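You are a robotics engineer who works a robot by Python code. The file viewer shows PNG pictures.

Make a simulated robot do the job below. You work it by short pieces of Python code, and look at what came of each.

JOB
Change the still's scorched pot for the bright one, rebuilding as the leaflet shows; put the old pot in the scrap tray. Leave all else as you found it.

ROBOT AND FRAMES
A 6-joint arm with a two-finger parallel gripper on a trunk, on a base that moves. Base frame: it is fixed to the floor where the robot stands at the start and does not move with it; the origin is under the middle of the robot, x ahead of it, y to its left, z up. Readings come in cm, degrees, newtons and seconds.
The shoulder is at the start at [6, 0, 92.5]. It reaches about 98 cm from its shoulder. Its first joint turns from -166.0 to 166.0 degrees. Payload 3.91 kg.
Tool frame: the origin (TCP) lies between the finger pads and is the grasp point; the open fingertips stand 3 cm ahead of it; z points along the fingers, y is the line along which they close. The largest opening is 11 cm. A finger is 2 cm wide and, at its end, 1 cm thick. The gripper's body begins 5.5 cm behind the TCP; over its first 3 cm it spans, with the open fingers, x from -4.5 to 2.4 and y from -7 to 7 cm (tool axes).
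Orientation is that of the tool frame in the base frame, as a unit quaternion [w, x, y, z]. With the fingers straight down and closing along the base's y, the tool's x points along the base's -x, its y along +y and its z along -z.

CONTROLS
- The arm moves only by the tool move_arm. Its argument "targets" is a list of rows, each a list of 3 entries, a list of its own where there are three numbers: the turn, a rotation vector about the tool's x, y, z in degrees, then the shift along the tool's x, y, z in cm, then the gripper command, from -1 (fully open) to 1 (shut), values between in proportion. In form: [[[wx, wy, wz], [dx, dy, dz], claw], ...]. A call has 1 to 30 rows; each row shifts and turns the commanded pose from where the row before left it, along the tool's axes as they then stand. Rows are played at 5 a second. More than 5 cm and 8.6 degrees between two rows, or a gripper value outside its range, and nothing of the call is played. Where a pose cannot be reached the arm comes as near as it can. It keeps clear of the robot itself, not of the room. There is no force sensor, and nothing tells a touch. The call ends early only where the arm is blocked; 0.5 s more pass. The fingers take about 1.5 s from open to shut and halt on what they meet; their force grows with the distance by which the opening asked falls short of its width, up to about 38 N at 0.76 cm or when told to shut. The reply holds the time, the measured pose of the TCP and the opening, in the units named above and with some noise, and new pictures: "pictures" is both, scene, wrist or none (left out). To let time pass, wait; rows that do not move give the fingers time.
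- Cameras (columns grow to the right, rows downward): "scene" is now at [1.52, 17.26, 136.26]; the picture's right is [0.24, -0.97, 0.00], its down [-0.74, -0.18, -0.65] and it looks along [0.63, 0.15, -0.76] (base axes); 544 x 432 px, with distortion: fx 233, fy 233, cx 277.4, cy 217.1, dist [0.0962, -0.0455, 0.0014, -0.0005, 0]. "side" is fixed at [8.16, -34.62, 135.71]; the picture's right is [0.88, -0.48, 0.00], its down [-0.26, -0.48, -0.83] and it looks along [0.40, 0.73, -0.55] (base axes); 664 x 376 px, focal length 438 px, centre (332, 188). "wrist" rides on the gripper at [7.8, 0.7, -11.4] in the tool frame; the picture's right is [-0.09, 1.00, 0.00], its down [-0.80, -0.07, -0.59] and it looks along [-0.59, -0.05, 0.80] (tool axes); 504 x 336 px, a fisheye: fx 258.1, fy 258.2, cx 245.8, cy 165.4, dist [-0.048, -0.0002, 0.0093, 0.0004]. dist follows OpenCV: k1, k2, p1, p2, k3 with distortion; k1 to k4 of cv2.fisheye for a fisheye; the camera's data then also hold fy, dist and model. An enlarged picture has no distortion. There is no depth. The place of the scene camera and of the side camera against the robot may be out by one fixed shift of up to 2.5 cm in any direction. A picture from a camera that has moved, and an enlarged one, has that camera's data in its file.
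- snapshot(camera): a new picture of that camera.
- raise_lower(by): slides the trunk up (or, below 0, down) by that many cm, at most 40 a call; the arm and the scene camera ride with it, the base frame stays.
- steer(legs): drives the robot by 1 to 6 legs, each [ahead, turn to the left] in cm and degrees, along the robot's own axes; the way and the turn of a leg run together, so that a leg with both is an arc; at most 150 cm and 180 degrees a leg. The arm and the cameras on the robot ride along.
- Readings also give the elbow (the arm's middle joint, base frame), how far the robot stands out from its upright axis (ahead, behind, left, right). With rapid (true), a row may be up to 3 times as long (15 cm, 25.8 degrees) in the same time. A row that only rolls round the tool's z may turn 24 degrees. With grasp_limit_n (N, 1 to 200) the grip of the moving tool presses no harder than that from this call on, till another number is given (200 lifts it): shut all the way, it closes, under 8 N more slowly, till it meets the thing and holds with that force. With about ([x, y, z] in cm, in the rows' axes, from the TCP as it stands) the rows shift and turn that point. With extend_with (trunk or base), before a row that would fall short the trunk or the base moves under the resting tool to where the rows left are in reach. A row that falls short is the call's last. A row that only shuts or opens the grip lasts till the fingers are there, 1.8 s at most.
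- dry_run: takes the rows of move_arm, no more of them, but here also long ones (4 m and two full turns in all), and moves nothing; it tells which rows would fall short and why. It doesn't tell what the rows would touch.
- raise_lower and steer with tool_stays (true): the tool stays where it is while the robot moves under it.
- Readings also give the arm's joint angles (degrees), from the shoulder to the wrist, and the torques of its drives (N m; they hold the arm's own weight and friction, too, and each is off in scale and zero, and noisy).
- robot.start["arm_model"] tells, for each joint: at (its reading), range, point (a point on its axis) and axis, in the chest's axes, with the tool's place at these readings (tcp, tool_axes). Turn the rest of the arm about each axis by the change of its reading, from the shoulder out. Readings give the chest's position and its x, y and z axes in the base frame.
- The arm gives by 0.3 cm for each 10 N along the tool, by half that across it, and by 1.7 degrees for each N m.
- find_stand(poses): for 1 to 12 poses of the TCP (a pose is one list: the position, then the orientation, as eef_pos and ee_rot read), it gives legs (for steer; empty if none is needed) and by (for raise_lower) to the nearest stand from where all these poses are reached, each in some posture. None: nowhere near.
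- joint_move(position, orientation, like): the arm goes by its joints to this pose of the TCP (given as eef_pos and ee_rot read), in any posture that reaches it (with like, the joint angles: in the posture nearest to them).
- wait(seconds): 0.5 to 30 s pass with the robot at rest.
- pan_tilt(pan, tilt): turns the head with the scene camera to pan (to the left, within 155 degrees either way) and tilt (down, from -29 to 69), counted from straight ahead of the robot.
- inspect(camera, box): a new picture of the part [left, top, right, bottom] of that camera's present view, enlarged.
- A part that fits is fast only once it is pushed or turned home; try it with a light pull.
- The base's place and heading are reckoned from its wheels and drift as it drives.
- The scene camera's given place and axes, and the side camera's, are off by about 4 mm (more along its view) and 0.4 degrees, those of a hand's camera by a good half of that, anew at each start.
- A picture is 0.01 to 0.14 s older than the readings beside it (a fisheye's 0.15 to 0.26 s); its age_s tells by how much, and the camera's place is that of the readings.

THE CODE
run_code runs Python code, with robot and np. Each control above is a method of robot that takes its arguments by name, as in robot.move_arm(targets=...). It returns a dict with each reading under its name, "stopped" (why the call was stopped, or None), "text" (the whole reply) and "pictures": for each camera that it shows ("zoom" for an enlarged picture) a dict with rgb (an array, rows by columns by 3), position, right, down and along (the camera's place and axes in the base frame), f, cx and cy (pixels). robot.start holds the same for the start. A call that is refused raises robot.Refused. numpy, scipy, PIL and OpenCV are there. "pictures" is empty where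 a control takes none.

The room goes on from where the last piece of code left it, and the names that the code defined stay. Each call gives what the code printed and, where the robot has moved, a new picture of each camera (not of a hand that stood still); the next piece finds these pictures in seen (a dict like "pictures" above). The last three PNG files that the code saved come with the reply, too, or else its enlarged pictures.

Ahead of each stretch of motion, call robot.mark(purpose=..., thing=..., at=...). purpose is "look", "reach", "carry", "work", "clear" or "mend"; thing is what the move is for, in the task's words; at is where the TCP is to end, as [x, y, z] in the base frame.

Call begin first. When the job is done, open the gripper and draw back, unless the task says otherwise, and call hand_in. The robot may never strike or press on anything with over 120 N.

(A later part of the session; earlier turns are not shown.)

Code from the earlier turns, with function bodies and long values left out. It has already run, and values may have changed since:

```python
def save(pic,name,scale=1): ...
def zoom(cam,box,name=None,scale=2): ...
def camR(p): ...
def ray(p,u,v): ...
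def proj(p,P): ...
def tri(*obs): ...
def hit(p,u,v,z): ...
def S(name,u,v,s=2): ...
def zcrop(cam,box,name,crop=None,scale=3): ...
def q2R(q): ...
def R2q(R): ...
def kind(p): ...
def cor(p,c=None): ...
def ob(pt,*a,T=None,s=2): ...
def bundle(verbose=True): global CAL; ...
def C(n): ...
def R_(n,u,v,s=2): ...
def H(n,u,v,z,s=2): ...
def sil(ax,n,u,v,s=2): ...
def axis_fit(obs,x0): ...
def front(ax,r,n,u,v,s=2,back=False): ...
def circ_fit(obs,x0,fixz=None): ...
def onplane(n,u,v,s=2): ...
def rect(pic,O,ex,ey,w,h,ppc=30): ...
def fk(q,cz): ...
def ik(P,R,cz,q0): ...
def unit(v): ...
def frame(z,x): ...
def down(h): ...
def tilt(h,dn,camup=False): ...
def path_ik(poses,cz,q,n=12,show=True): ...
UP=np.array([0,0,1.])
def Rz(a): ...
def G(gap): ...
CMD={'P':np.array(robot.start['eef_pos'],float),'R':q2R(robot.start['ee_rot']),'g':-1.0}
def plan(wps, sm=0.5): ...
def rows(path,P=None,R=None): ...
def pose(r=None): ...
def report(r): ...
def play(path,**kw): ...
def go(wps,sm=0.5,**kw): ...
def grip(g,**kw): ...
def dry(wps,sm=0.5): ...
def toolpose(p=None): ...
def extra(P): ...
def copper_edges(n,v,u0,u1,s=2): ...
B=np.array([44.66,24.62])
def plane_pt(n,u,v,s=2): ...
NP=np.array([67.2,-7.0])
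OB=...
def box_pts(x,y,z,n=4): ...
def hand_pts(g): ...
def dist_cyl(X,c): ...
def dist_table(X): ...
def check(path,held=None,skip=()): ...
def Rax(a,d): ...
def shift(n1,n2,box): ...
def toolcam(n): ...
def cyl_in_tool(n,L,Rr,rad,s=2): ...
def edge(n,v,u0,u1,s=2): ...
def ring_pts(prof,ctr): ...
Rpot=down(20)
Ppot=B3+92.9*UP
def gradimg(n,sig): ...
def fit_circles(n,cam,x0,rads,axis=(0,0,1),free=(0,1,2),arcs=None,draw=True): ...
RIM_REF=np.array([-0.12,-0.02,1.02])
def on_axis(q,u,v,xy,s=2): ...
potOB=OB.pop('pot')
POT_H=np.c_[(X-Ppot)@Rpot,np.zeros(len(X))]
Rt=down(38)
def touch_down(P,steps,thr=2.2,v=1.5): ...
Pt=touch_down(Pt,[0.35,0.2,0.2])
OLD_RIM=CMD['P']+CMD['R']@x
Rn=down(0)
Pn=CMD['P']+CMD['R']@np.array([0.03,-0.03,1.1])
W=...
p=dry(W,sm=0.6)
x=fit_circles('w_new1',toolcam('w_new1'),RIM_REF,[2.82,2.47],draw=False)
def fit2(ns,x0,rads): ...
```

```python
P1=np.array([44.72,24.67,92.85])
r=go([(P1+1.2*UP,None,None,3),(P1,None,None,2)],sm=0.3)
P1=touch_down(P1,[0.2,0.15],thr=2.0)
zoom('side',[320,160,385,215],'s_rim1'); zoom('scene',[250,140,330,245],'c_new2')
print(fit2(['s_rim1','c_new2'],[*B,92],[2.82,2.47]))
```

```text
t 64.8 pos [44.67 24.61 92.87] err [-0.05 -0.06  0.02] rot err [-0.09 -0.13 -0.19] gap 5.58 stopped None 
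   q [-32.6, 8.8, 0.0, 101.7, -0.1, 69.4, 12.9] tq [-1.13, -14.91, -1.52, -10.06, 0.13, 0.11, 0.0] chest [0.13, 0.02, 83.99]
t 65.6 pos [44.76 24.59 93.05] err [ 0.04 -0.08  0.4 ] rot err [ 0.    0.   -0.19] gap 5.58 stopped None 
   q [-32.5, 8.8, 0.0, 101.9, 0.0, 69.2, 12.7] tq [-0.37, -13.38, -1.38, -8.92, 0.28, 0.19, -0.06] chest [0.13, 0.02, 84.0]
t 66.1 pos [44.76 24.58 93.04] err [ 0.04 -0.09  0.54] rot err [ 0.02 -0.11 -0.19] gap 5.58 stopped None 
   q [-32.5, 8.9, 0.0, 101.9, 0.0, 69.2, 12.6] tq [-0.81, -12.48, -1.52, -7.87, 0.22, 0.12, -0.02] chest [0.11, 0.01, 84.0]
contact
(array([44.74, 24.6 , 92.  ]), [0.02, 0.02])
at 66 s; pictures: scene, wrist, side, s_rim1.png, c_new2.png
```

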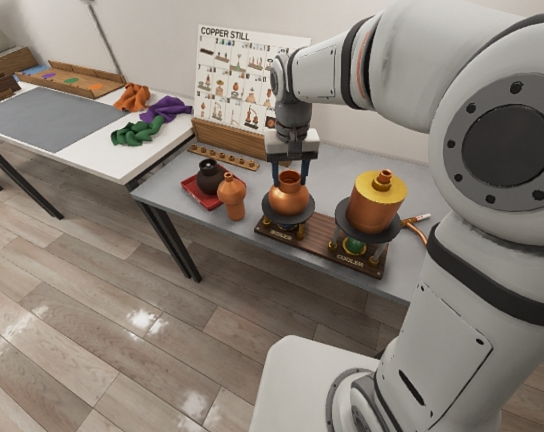

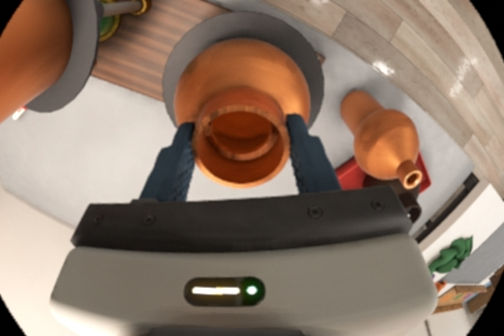

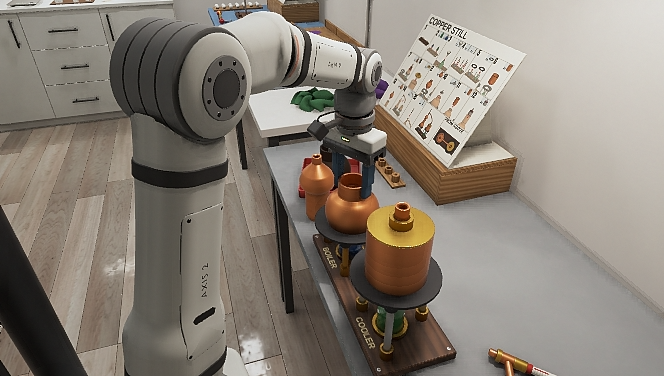

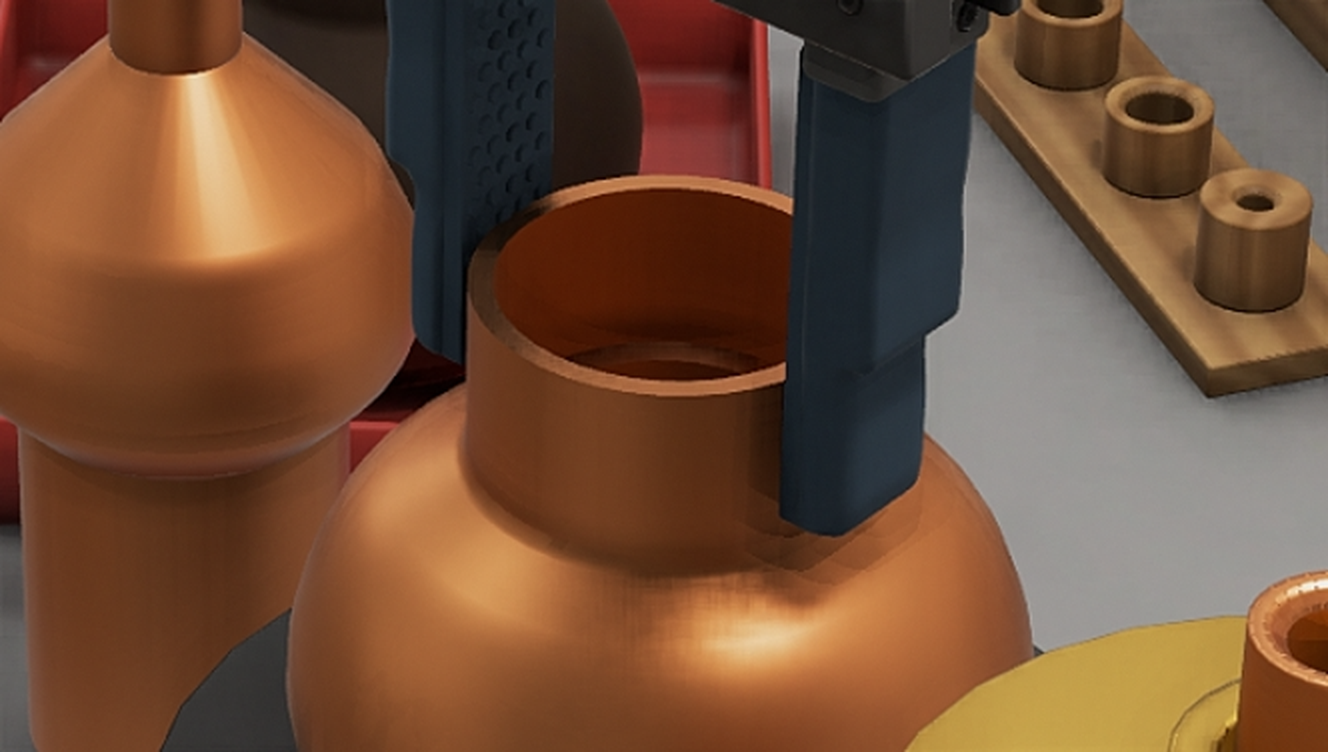

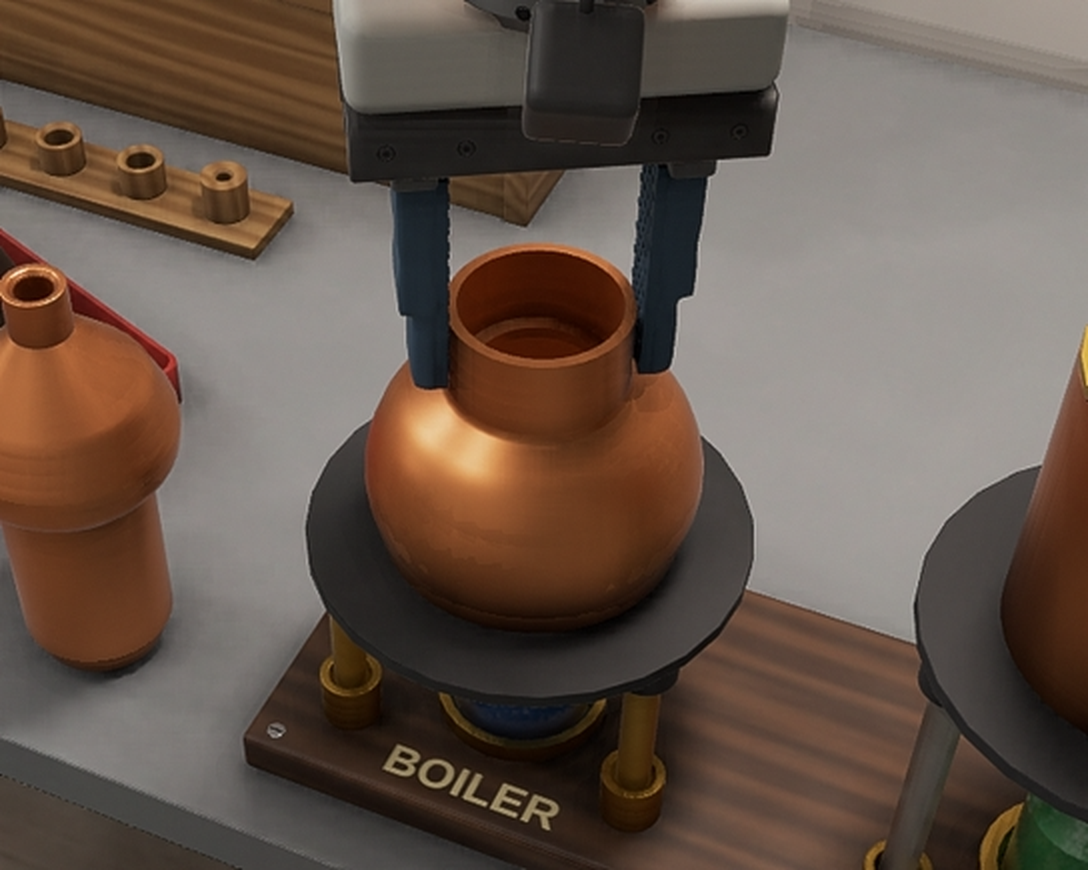

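```python
robot.mark(purpose='clear',thing='bright pot',at=(P1+6*UP).round(1).tolist())
r=go([(P1+0.25*UP,None,G(6.2),5),(P1+0.4*UP,None,G(7.5),5)],sm=0.3)
zoom('wrist',[180,90,305,200],'w_new2'); x=fit_circles('w_new2',toolcam('w_new2'),[-0.11,0,0.9],[2.82,2.47],draw=False)
NEW_RIM=CMD['P']+CMD['R']@x; print('new rim',x,NEW_RIM)
OB['pot']=potOB
Ps=OLD_RIM+1.15*UP
W=[(CMD['P']+5*UP,None,None,12),([52,38,97.5],down(30),G(3),20),([*Ps[:2],90.5],Rt,G(1.8),16),(Ps+2.4*UP,Rt,None,8)]
p=dry(W,sm=0.6); check(p)
robot.mark(purpose='reach',thing='sieve',at=Ps.round(1).tolist())
r=play(p)
zoom('wrist',[180,60,305,170],'w_sv0'); print('rim in tool',fit_circles('w_sv0',toolcam('w_sv0'),[0,0,3.55],[2.82,2.47]))
zoom('side',[305,120,365,175],'s_sv0')
```

```text
t 67.3 pos [44.7  24.78 93.01] err [-0.02  0.11  0.11] rot err [ 0.    0.   -0.19] gap 7.48 stopped None 
   q [-32.6, 8.9, 0.0, 101.6, 0.0, 69.5, 12.7] tq [-0.87, -14.37, -1.52, -9.04, 0.2, 0.19, -0.02] chest [0.12, 0.01, 83.99]
new rim [-0.1  -0.1   0.92] [44.84817128 24.61023275 91.98      ]
17 rows: every row is in reach
 min [-47.   8.  18.  -0.  70.   9.] max [-32.  62. 102.   0. 100.  13.] maxstep [ 2.  7. 11.  0.  4.  1.]
 clear<5: {('hand', 'pot'): (0.9, 0), ('hand', 'old'): (0.6, 16), ('arm', 'pot'): (4.7, 13)}
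t 71.2 pos [55.68 53.38 86.58] err [-0.08 -0.09  0.21] rot err [0.   0.   0.07] gap 1.83 stopped None 
   q [-47.1, 59.0, 0.0, 28.1, 0.0, 93.0, 9.0] tq [-0.48, -30.45, -1.47, -8.9, 0.2, 0.08, -0.04] chest [0.12, 0.01, 84.0]
rim in tool [-0.05 -0.05  3.68]
at 71 s; pictures: scene, wrist, side, w_sv0.png, w_sv0_fit.png, s_sv0.png
```

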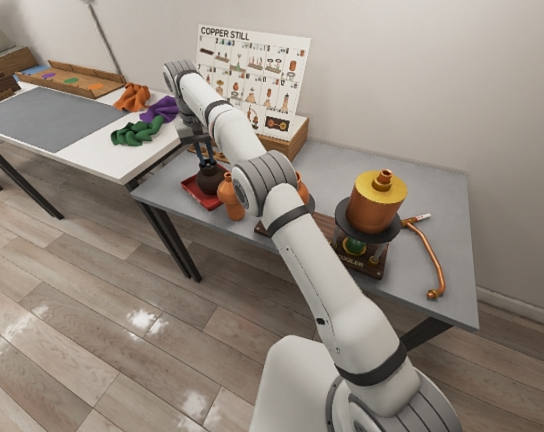

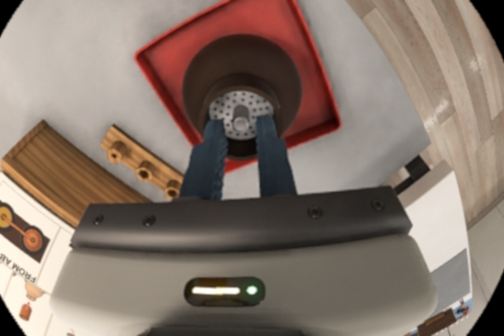

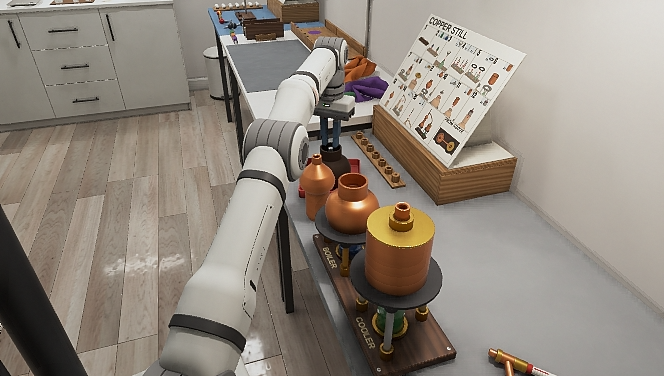

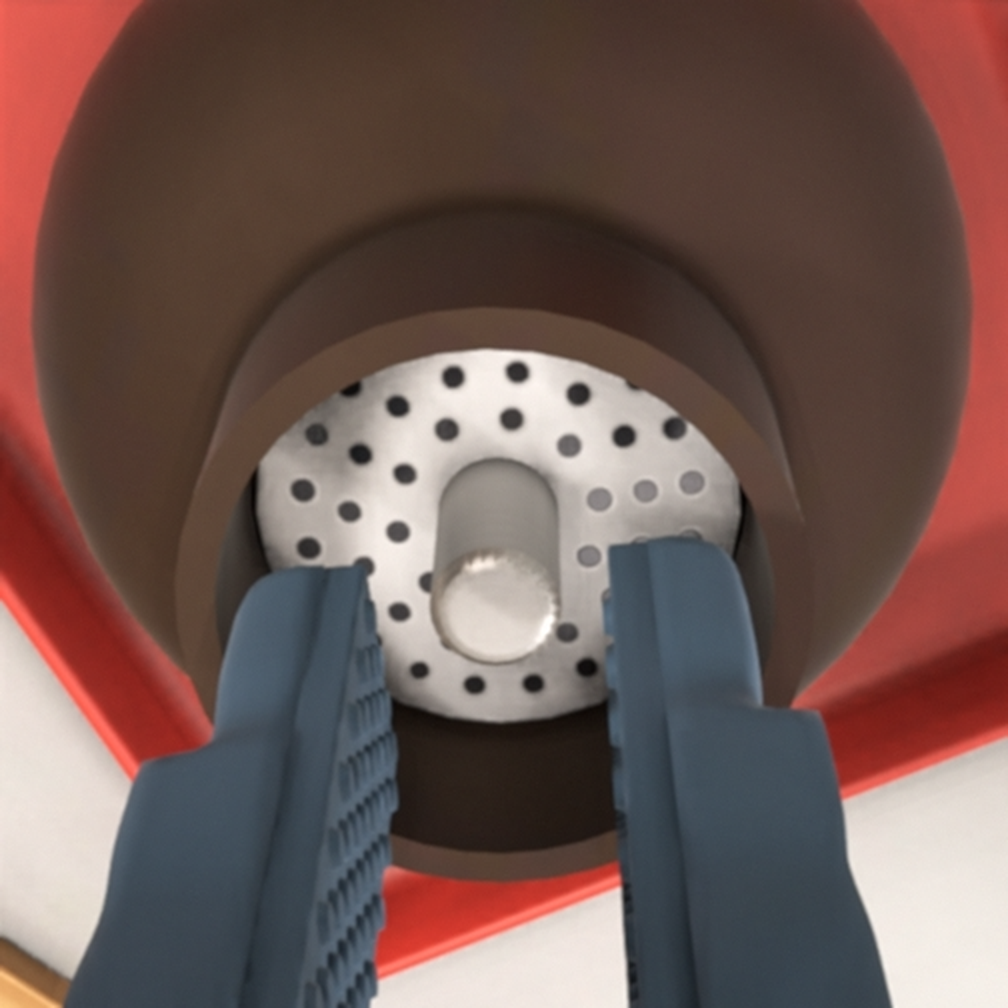

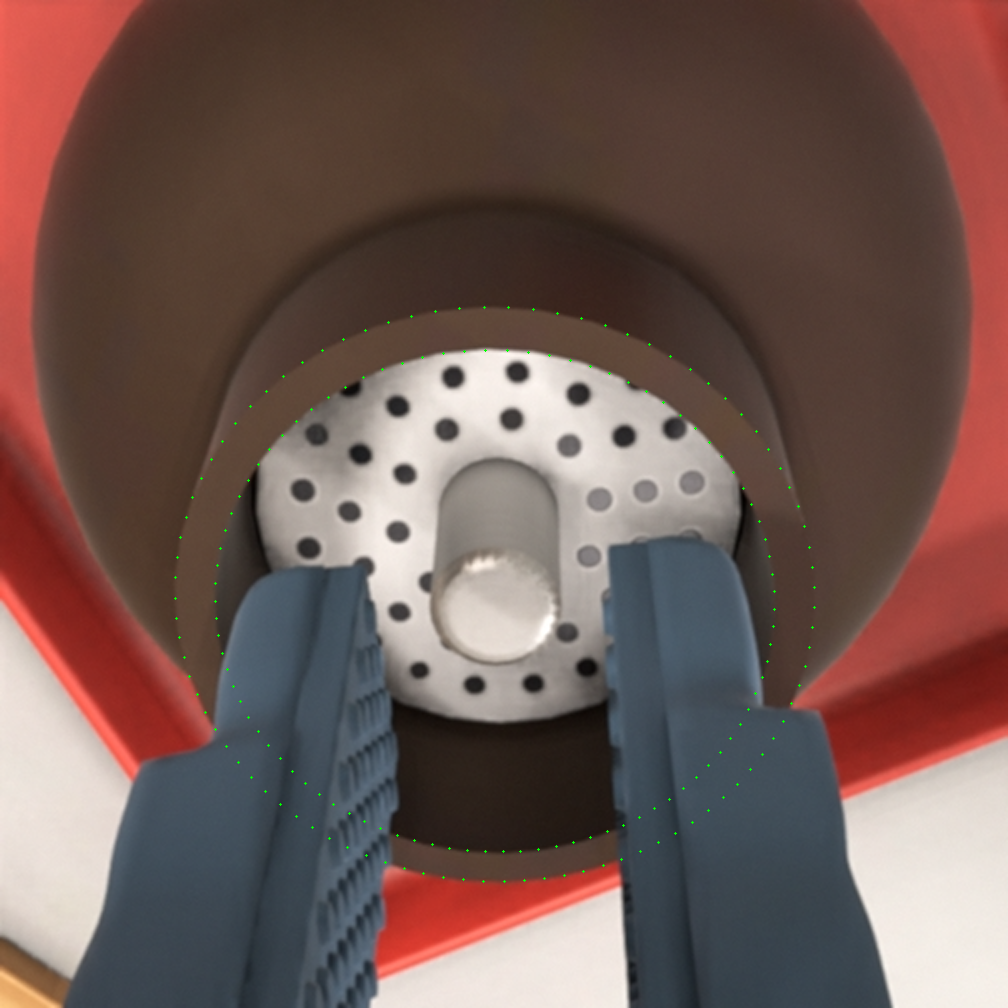

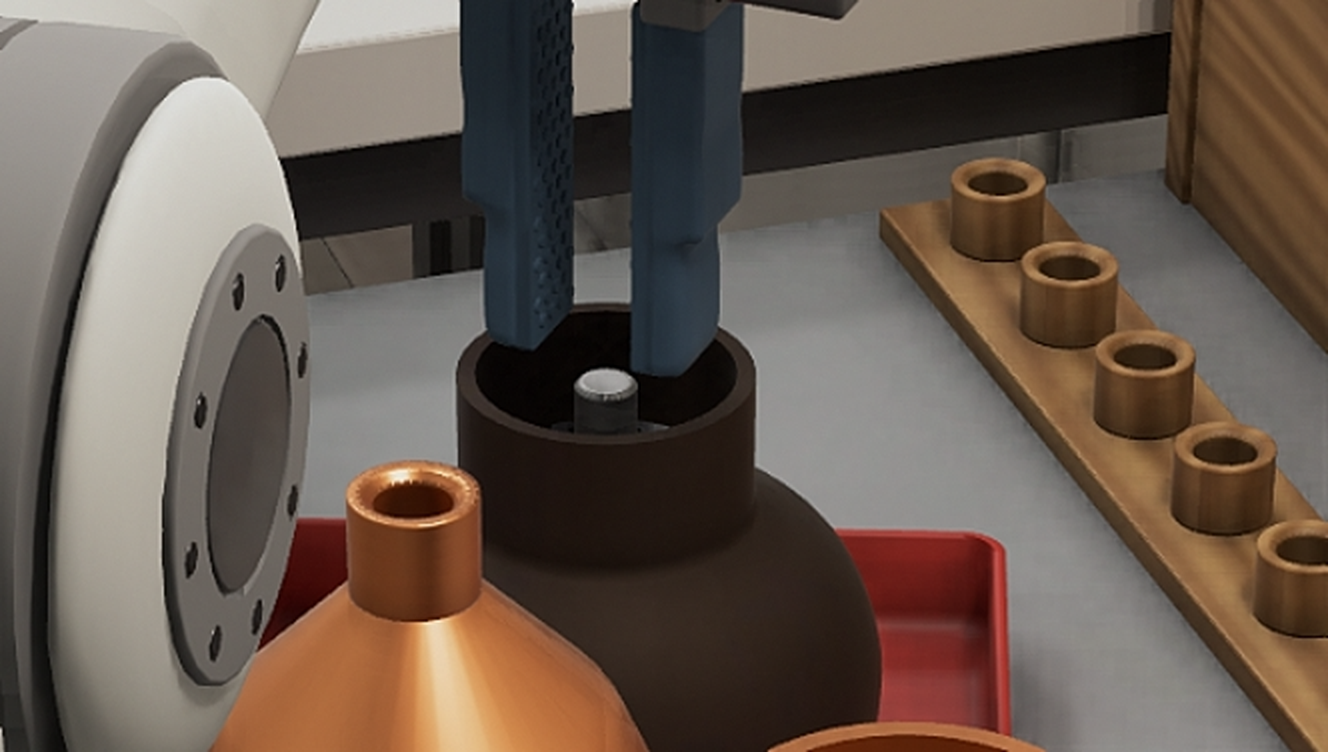

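```python
Pa=CMD['P']+CMD['R']@np.array([-0.05,-0.04,0]); Ps=Pa-2.5*UP
p=[(Pa,Rt,G(1.45)),(Pa,Rt,G(1.45))]; CMD_save=dict(CMD); CMD['P']=Pa; CMD['g']=G(1.45)
p+=plan([(Ps,None,None,2.5)],sm=0.4); CMD.update(CMD_save)
r=play(p)
zoom('wrist',[180,90,305,200],'w_sv1'); print('rim in tool',fit_circles('w_sv1',toolcam('w_sv1'),[0,0,1.15],[2.82,2.47],draw=False))
zoom('side',[305,120,365,175],'s_sv1')
```

```text
t 73.5 pos [55.83 53.51 84.17] err [0.01 0.04 0.3 ] rot err [0.   0.   0.07] gap 1.47 stopped None 
   q [-47.0, 58.1, 0.0, 33.6, 0.0, 88.3, 8.9] tq [-0.87, -30.4, -1.48, -9.48, 0.16, 0.15, -0.01] chest [0.13, 0.03, 83.99]
rim in tool [-0.07  0.14  1.34]
at 73 s; pictures: scene, wrist, side, w_sv1.png, s_sv1.png
```

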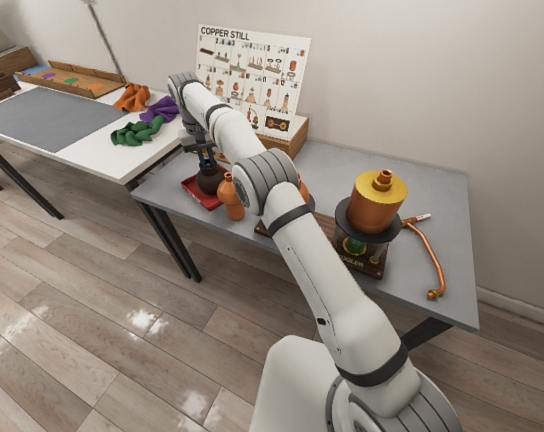

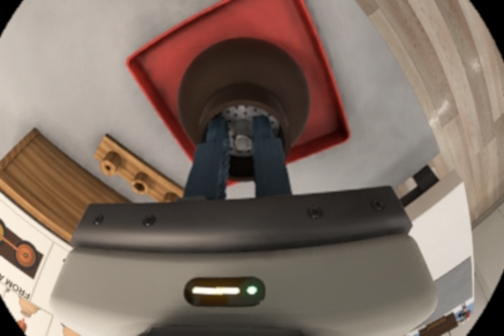

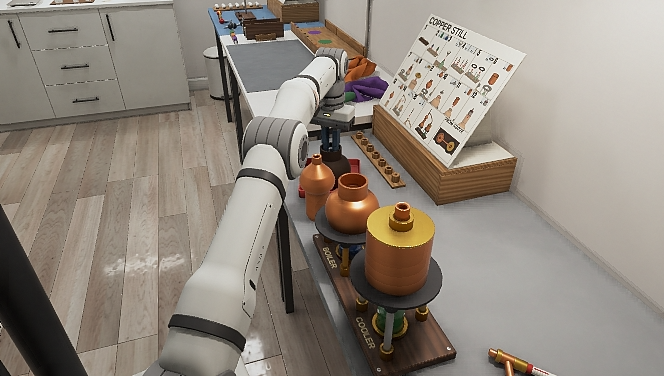

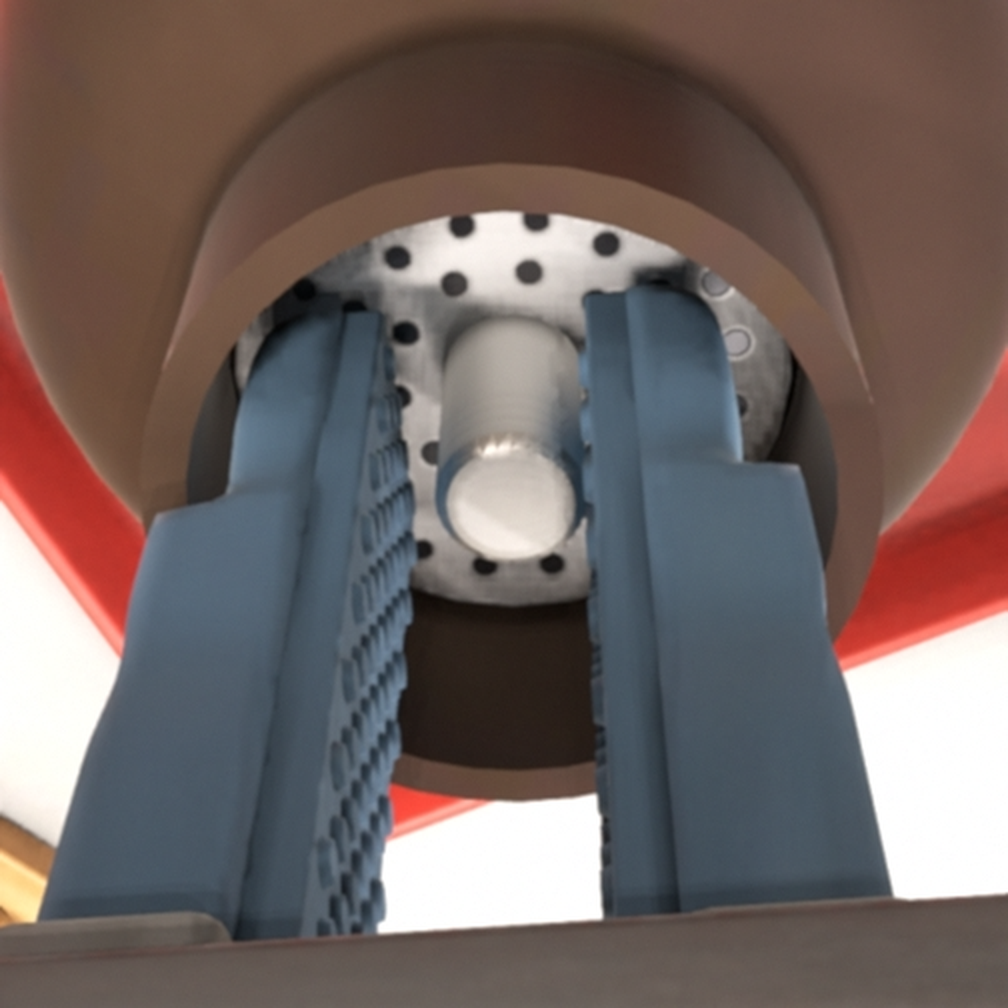

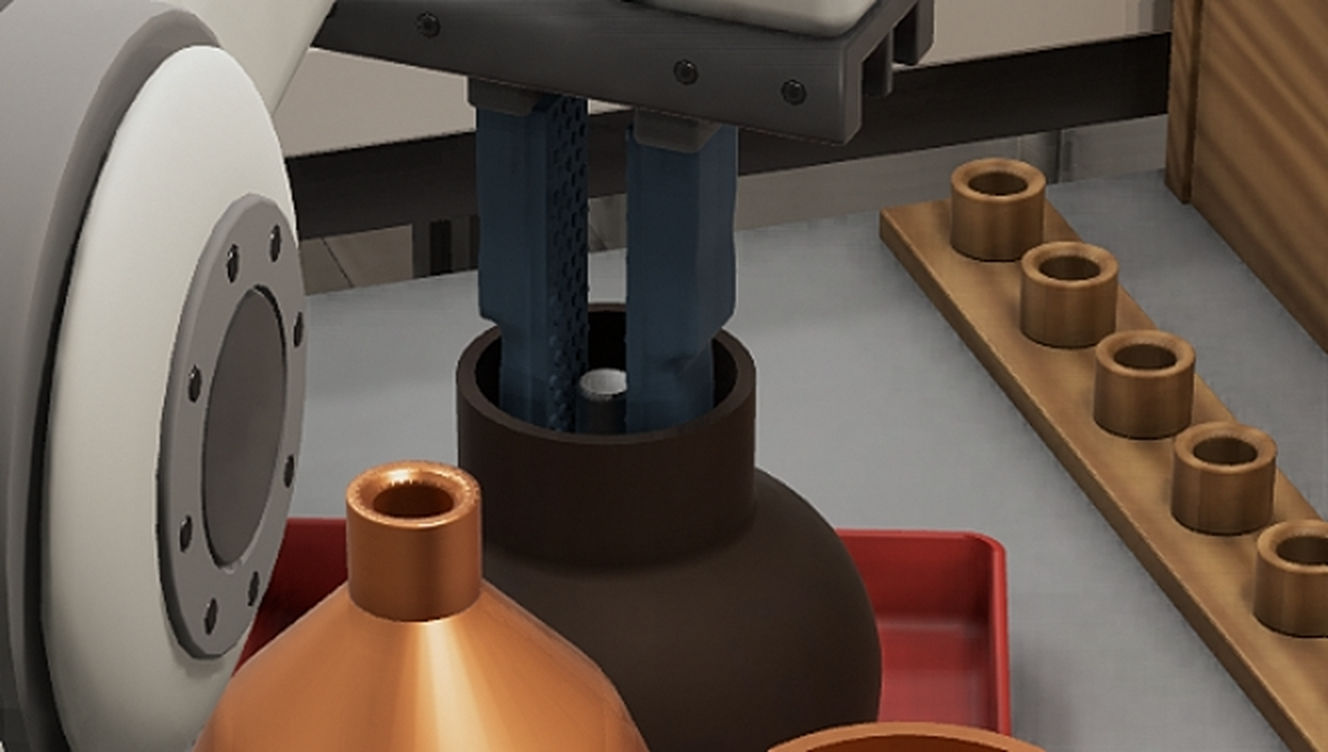

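```python
Ps=CMD['P']+CMD['R']@np.array([-0.02,0.07,0.05])
r=play([(Ps,Rt,G(1.45)),(Ps,Rt,1.0)])
zoom('wrist',[180,90,305,200],'w_sv2'); SV_RIM=fit_circles('w_sv2',toolcam('w_sv2'),[0,0.05,1.25],[2.82,2.47],draw=False); print('rim in tool',SV_RIM)
robot.mark(purpose='work',thing='sieve',at=(Ps+3.5*UP).round(1).tolist())
r=go([(Ps+3.5*UP,None,None,3)],sm=0.4)
zoom('wrist',[180,60,305,170],'w_sv3'); zoom('side',[305,110,365,165],'s_sv2')
```

```text
t 74.8 pos [55.72 53.45 84.01] err [-0.08 -0.09  0.19] rot err [0.11 0.04 0.07] gap 1.04 stopped None 
   q [-47.1, 57.9, 0.0, 34.2, 0.1, 87.9, 8.9] tq [-0.48, -28.5, -1.33, -7.78, 0.26, 0.05, -0.04] chest [0.11, 0.01, 84.0]
rim in tool [-0.11  0.02  1.16]
t 76.9 pos [55.77 53.52 87.34] err [-0.03 -0.02  0.02] rot err [0.   0.   0.07] gap 1.04 stopped None 
   q [-47.1, 60.6, 0.0, 23.5, 0.0, 96.0, 9.0] tq [-0.45, -30.52, -1.42, -9.33, 0.23, 0.18, -0.06] chest [0.13, 0.02, 83.99]
at 77 s; pictures: scene, wrist, side, w_sv2.png, w_sv3.png, s_sv2.png
```

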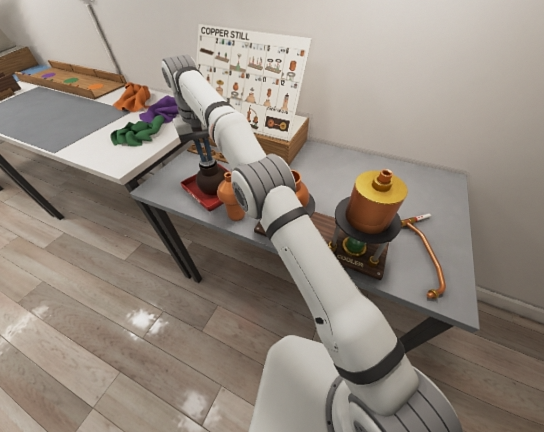

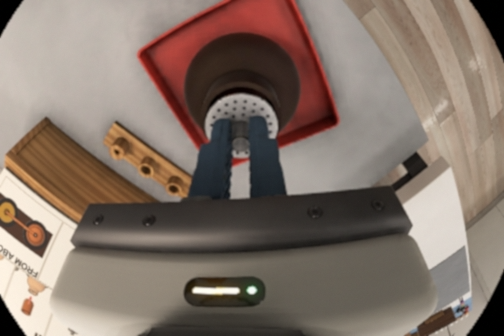

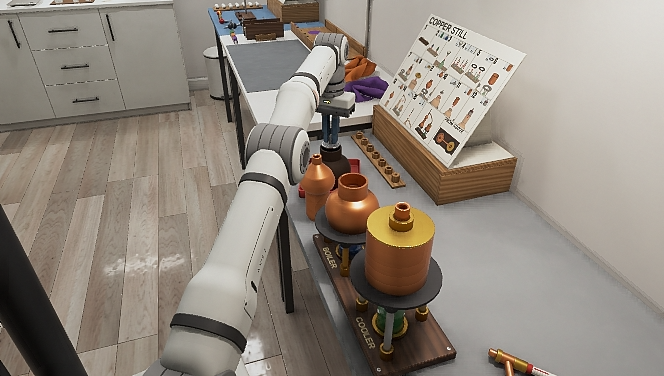

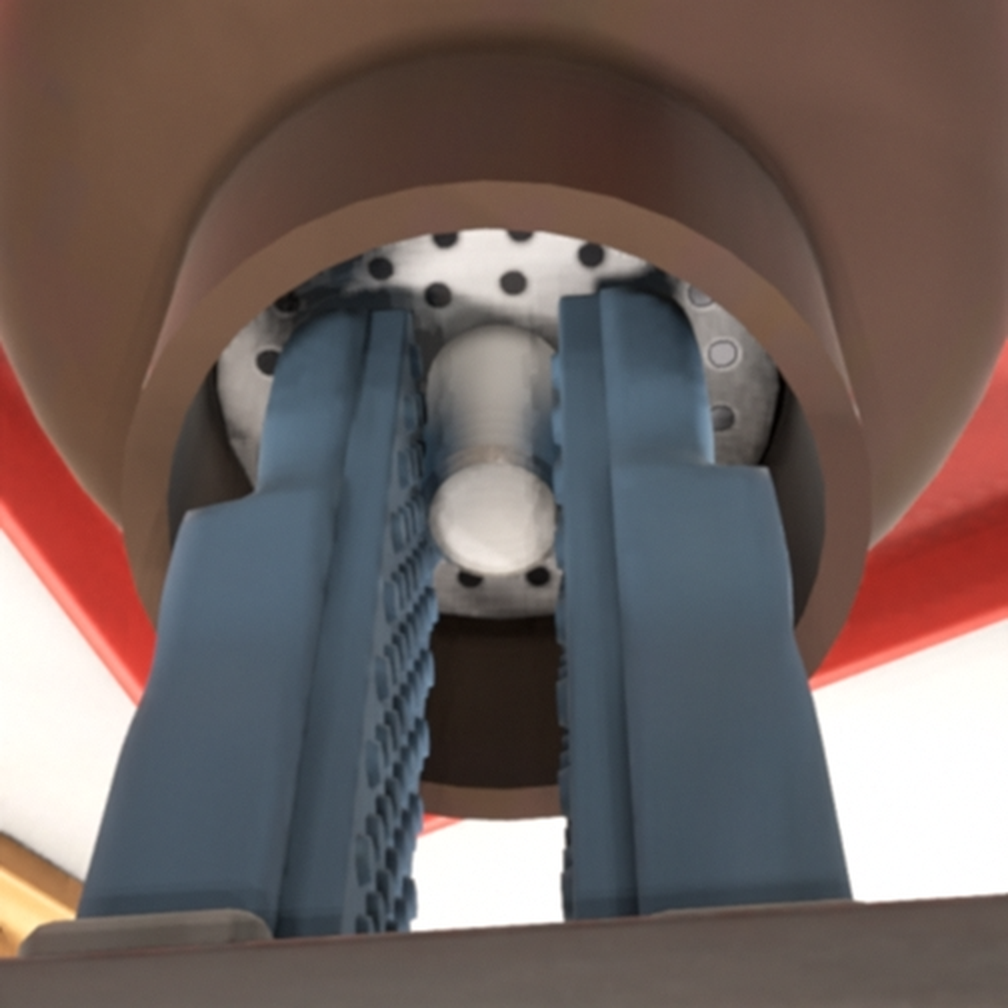

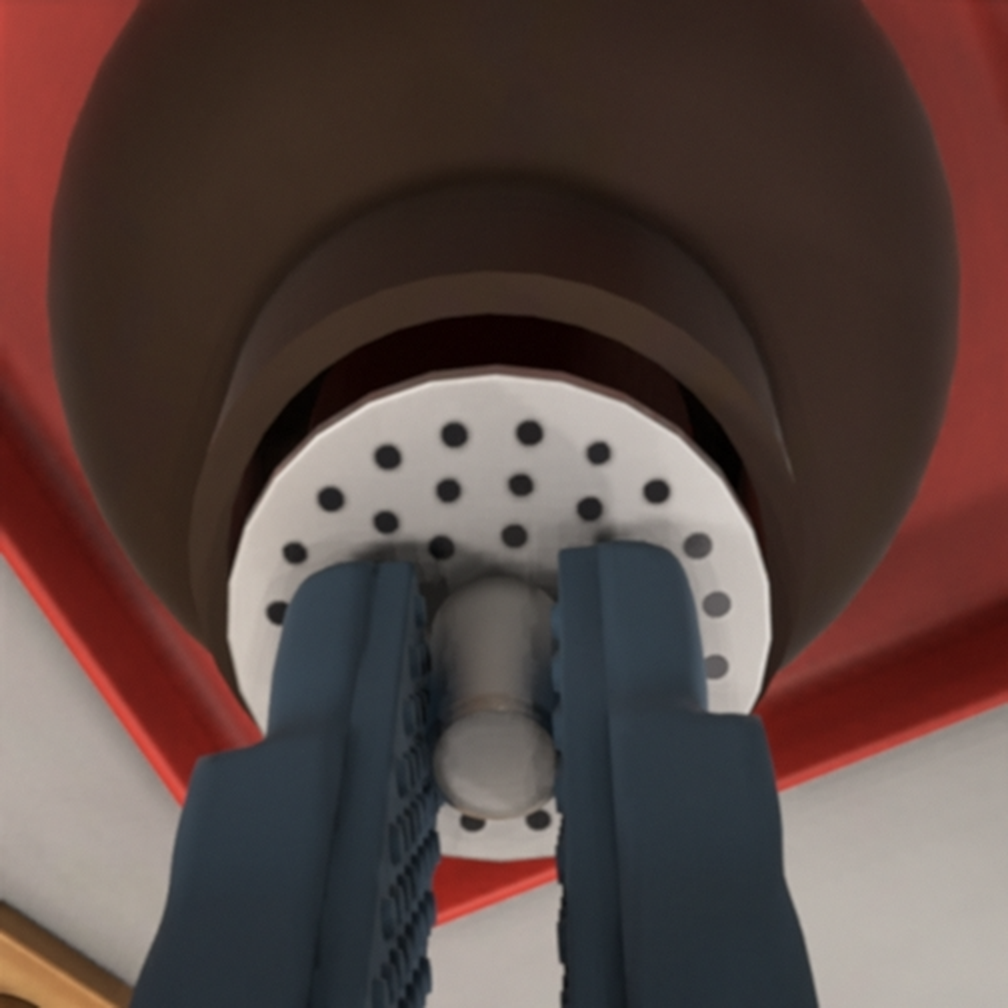

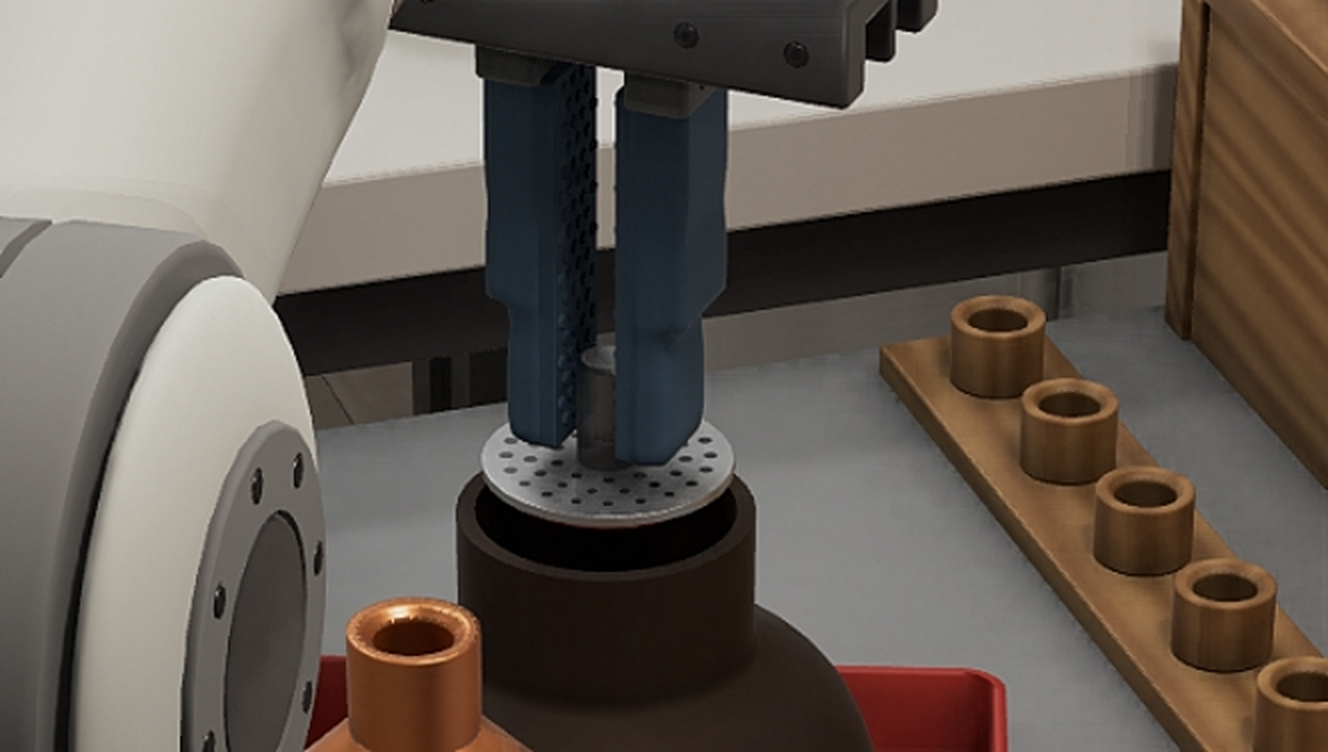

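```python
X=ring_pts([(2.4,3.4),(2.4,3.85)],[-0.1,0]); SV_H=np.c_[X,np.zeros(len(X))]
Rs=down(25)
Pv=NEW_RIM-Rs@np.array([-0.11,0.02,4.4])
W=[([55.2,52,90.5],None,None,12),([52,39,98],down(31),None,18),(Pv+[0.4,1,2.3],Rs,None,16),(Pv,None,None,6)]
p=dry(W,sm=0.6); check(p,SV_H)
robot.mark(purpose='carry',thing='sieve',at=(Pv-3.24*UP).round(1).tolist())
r=play(p)
zoom('wrist',[180,60,305,170],'w_sv4'); print('rim in tool',fit_circles('w_sv4',toolcam('w_sv4'),[-0.1,0,4.4],[2.82,2.47],arcs=np.arange(80,281,4)))
print('plate',fit_circles('w_sv4',toolcam('w_sv4'),[-0.1,0,3.5],[2.37],arcs=np.arange(80,281,4),draw=False))
zoom('side',[320,150,385,205],'s_sv3'); zoom('scene',[265,145,315,195],'c_sv3')
```

```text
16 rows: every row is in reach
 min [-47.   8.  24.  -0.  75.   7.] max [-32.  61.  98.   0.  96.   9.] maxstep [2. 6. 8. 0. 2. 0.]
 clear<5: {('hand', 'old'): (1.9, 0), ('held', 'old'): (1.0, 0), ('hand', 'pot'): (1.4, 15), ('held', 'pot'): (0.5, 15)}
t 80.3 pos [44.69 24.6  96.42] err [-0.07  0.05  0.04] rot err [ 0.27 -0.17 -0.04] gap 1.04 stopped None 
   q [-32.3, 7.6, 0.0, 97.9, 0.2, 74.3, 7.3] tq [-1.17, -14.25, -1.46, -9.31, 0.15, 0.09, 0.0] chest [0.12, 0.02, 83.99]
rim in tool [-0.12  0.02  4.53]
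plate [-0.05  0.    3.57]
at 80 s; pictures: scene, wrist, side, w_sv4_fit.png, s_sv3.png, c_sv3.png
```

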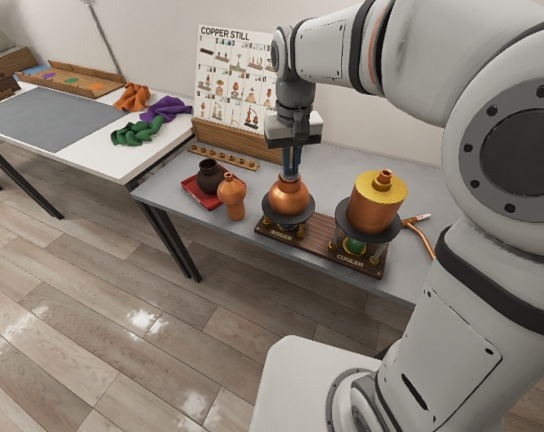

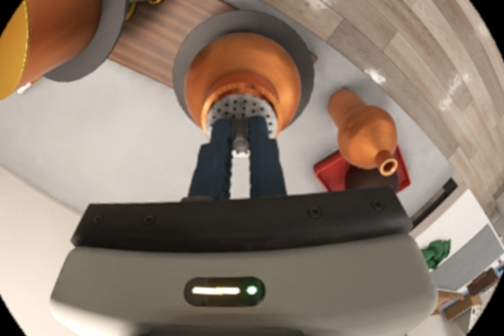

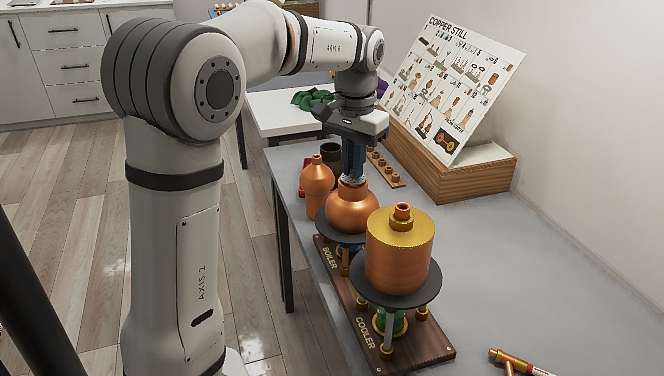

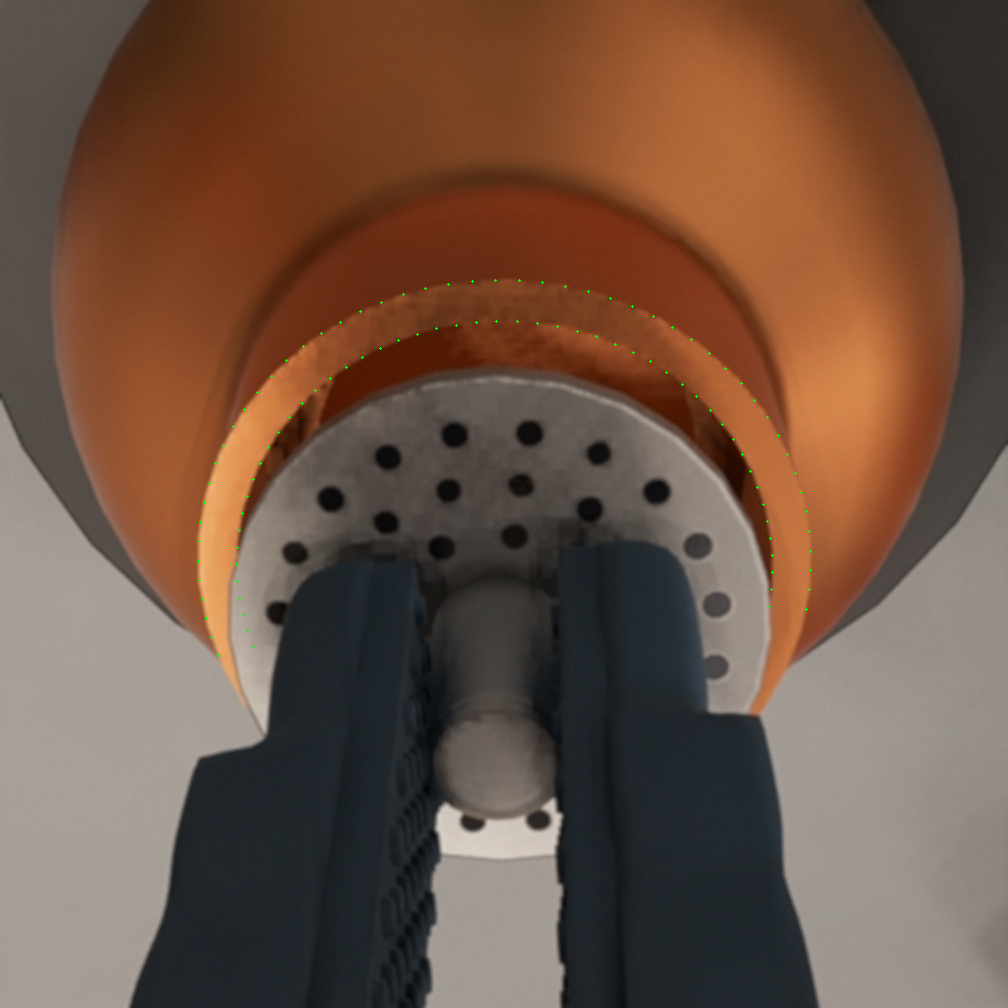

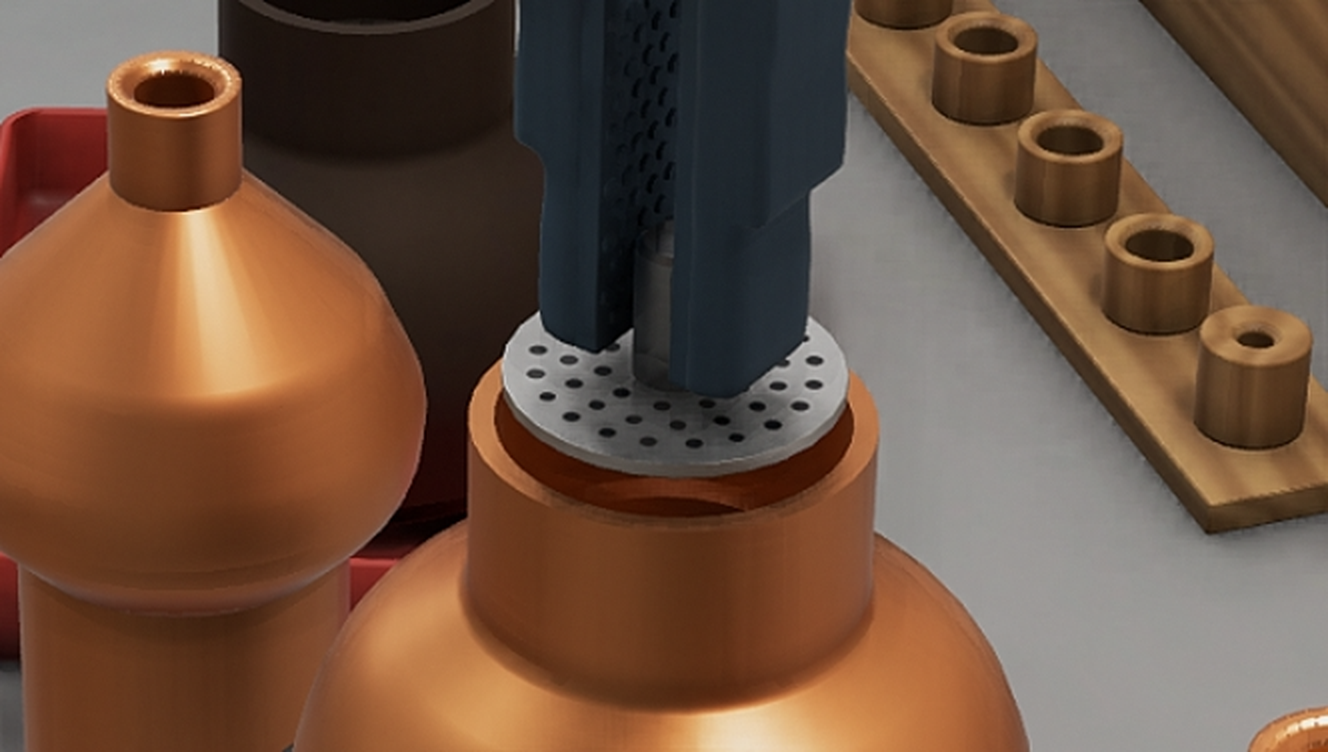

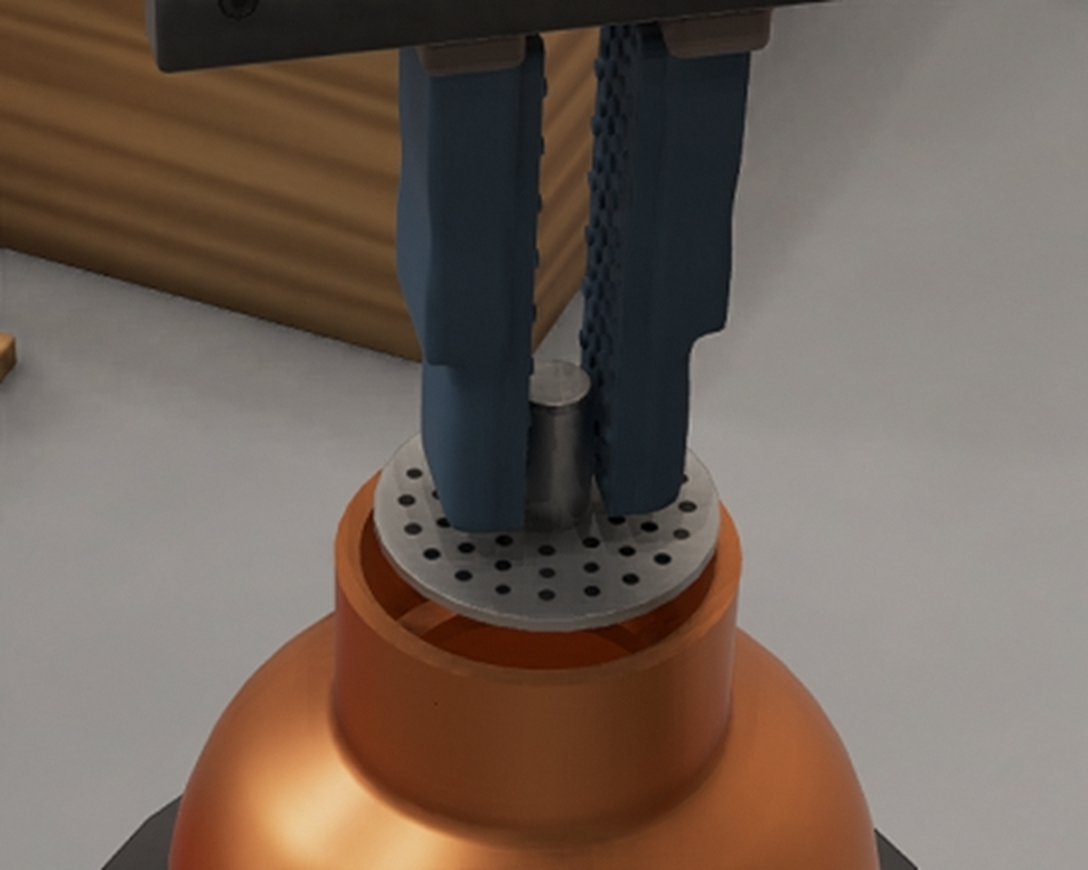

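```python
Pv2=CMD['P']+[0.03,0.04,-1.3]
r=go([(Pv2,None,None,2)],sm=0.3)
zoom('wrist',[180,70,305,180],'w_sv5'); x=fit_circles('w_sv5',toolcam('w_sv5'),[-0.1,0,3.2],[2.82,2.47],arcs=np.arange(80,281,4),draw=False); print('rim in tool',x)
if x[2]<3.42 and abs(x[1])<0.15:
    Pv3=Pv2-(x[2]-1.2)*UP
    r=go([(Pv3,None,None,2)],sm=0.3)
    zoom('wrist',[180,90,305,200],'w_sv6'); x=fit_circles('w_sv6',toolcam('w_sv6'),[-0.1,0,1.2],[2.82,2.47],arcs=np.arange(80,281,4),draw=False); print('rim in tool',x)
```

```text
t 81.6 pos [44.63 24.49 95.08] err [-0.16 -0.1   0.  ] rot err [ 0.27 -0.17 -0.04] gap 1.04 stopped None 
   q [-32.3, 8.0, 0.0, 99.5, 0.2, 72.3, 7.3] tq [-0.62, -13.43, -1.41, -9.01, 0.21, 0.08, -0.03] chest [0.12, 0.02, 84.0]
rim in tool [-0.14  0.05  3.16]
t 83.3 pos [44.77 24.47 93.31] err [-0.02 -0.12  0.19] rot err [ 0.27 -0.17 -0.04] gap 1.04 stopped None 
   q [-32.3, 8.6, 0.0, 101.7, 0.2, 69.5, 7.3] tq [-1.18, -12.86, -1.52, -8.51, 0.16, 0.15, -0.01] chest [0.11, 0.01, 84.0]
rim in tool [-0.09  0.06  1.31]
at 83 s; pictures: scene, wrist, side, w_sv5.png, w_sv6.png
```

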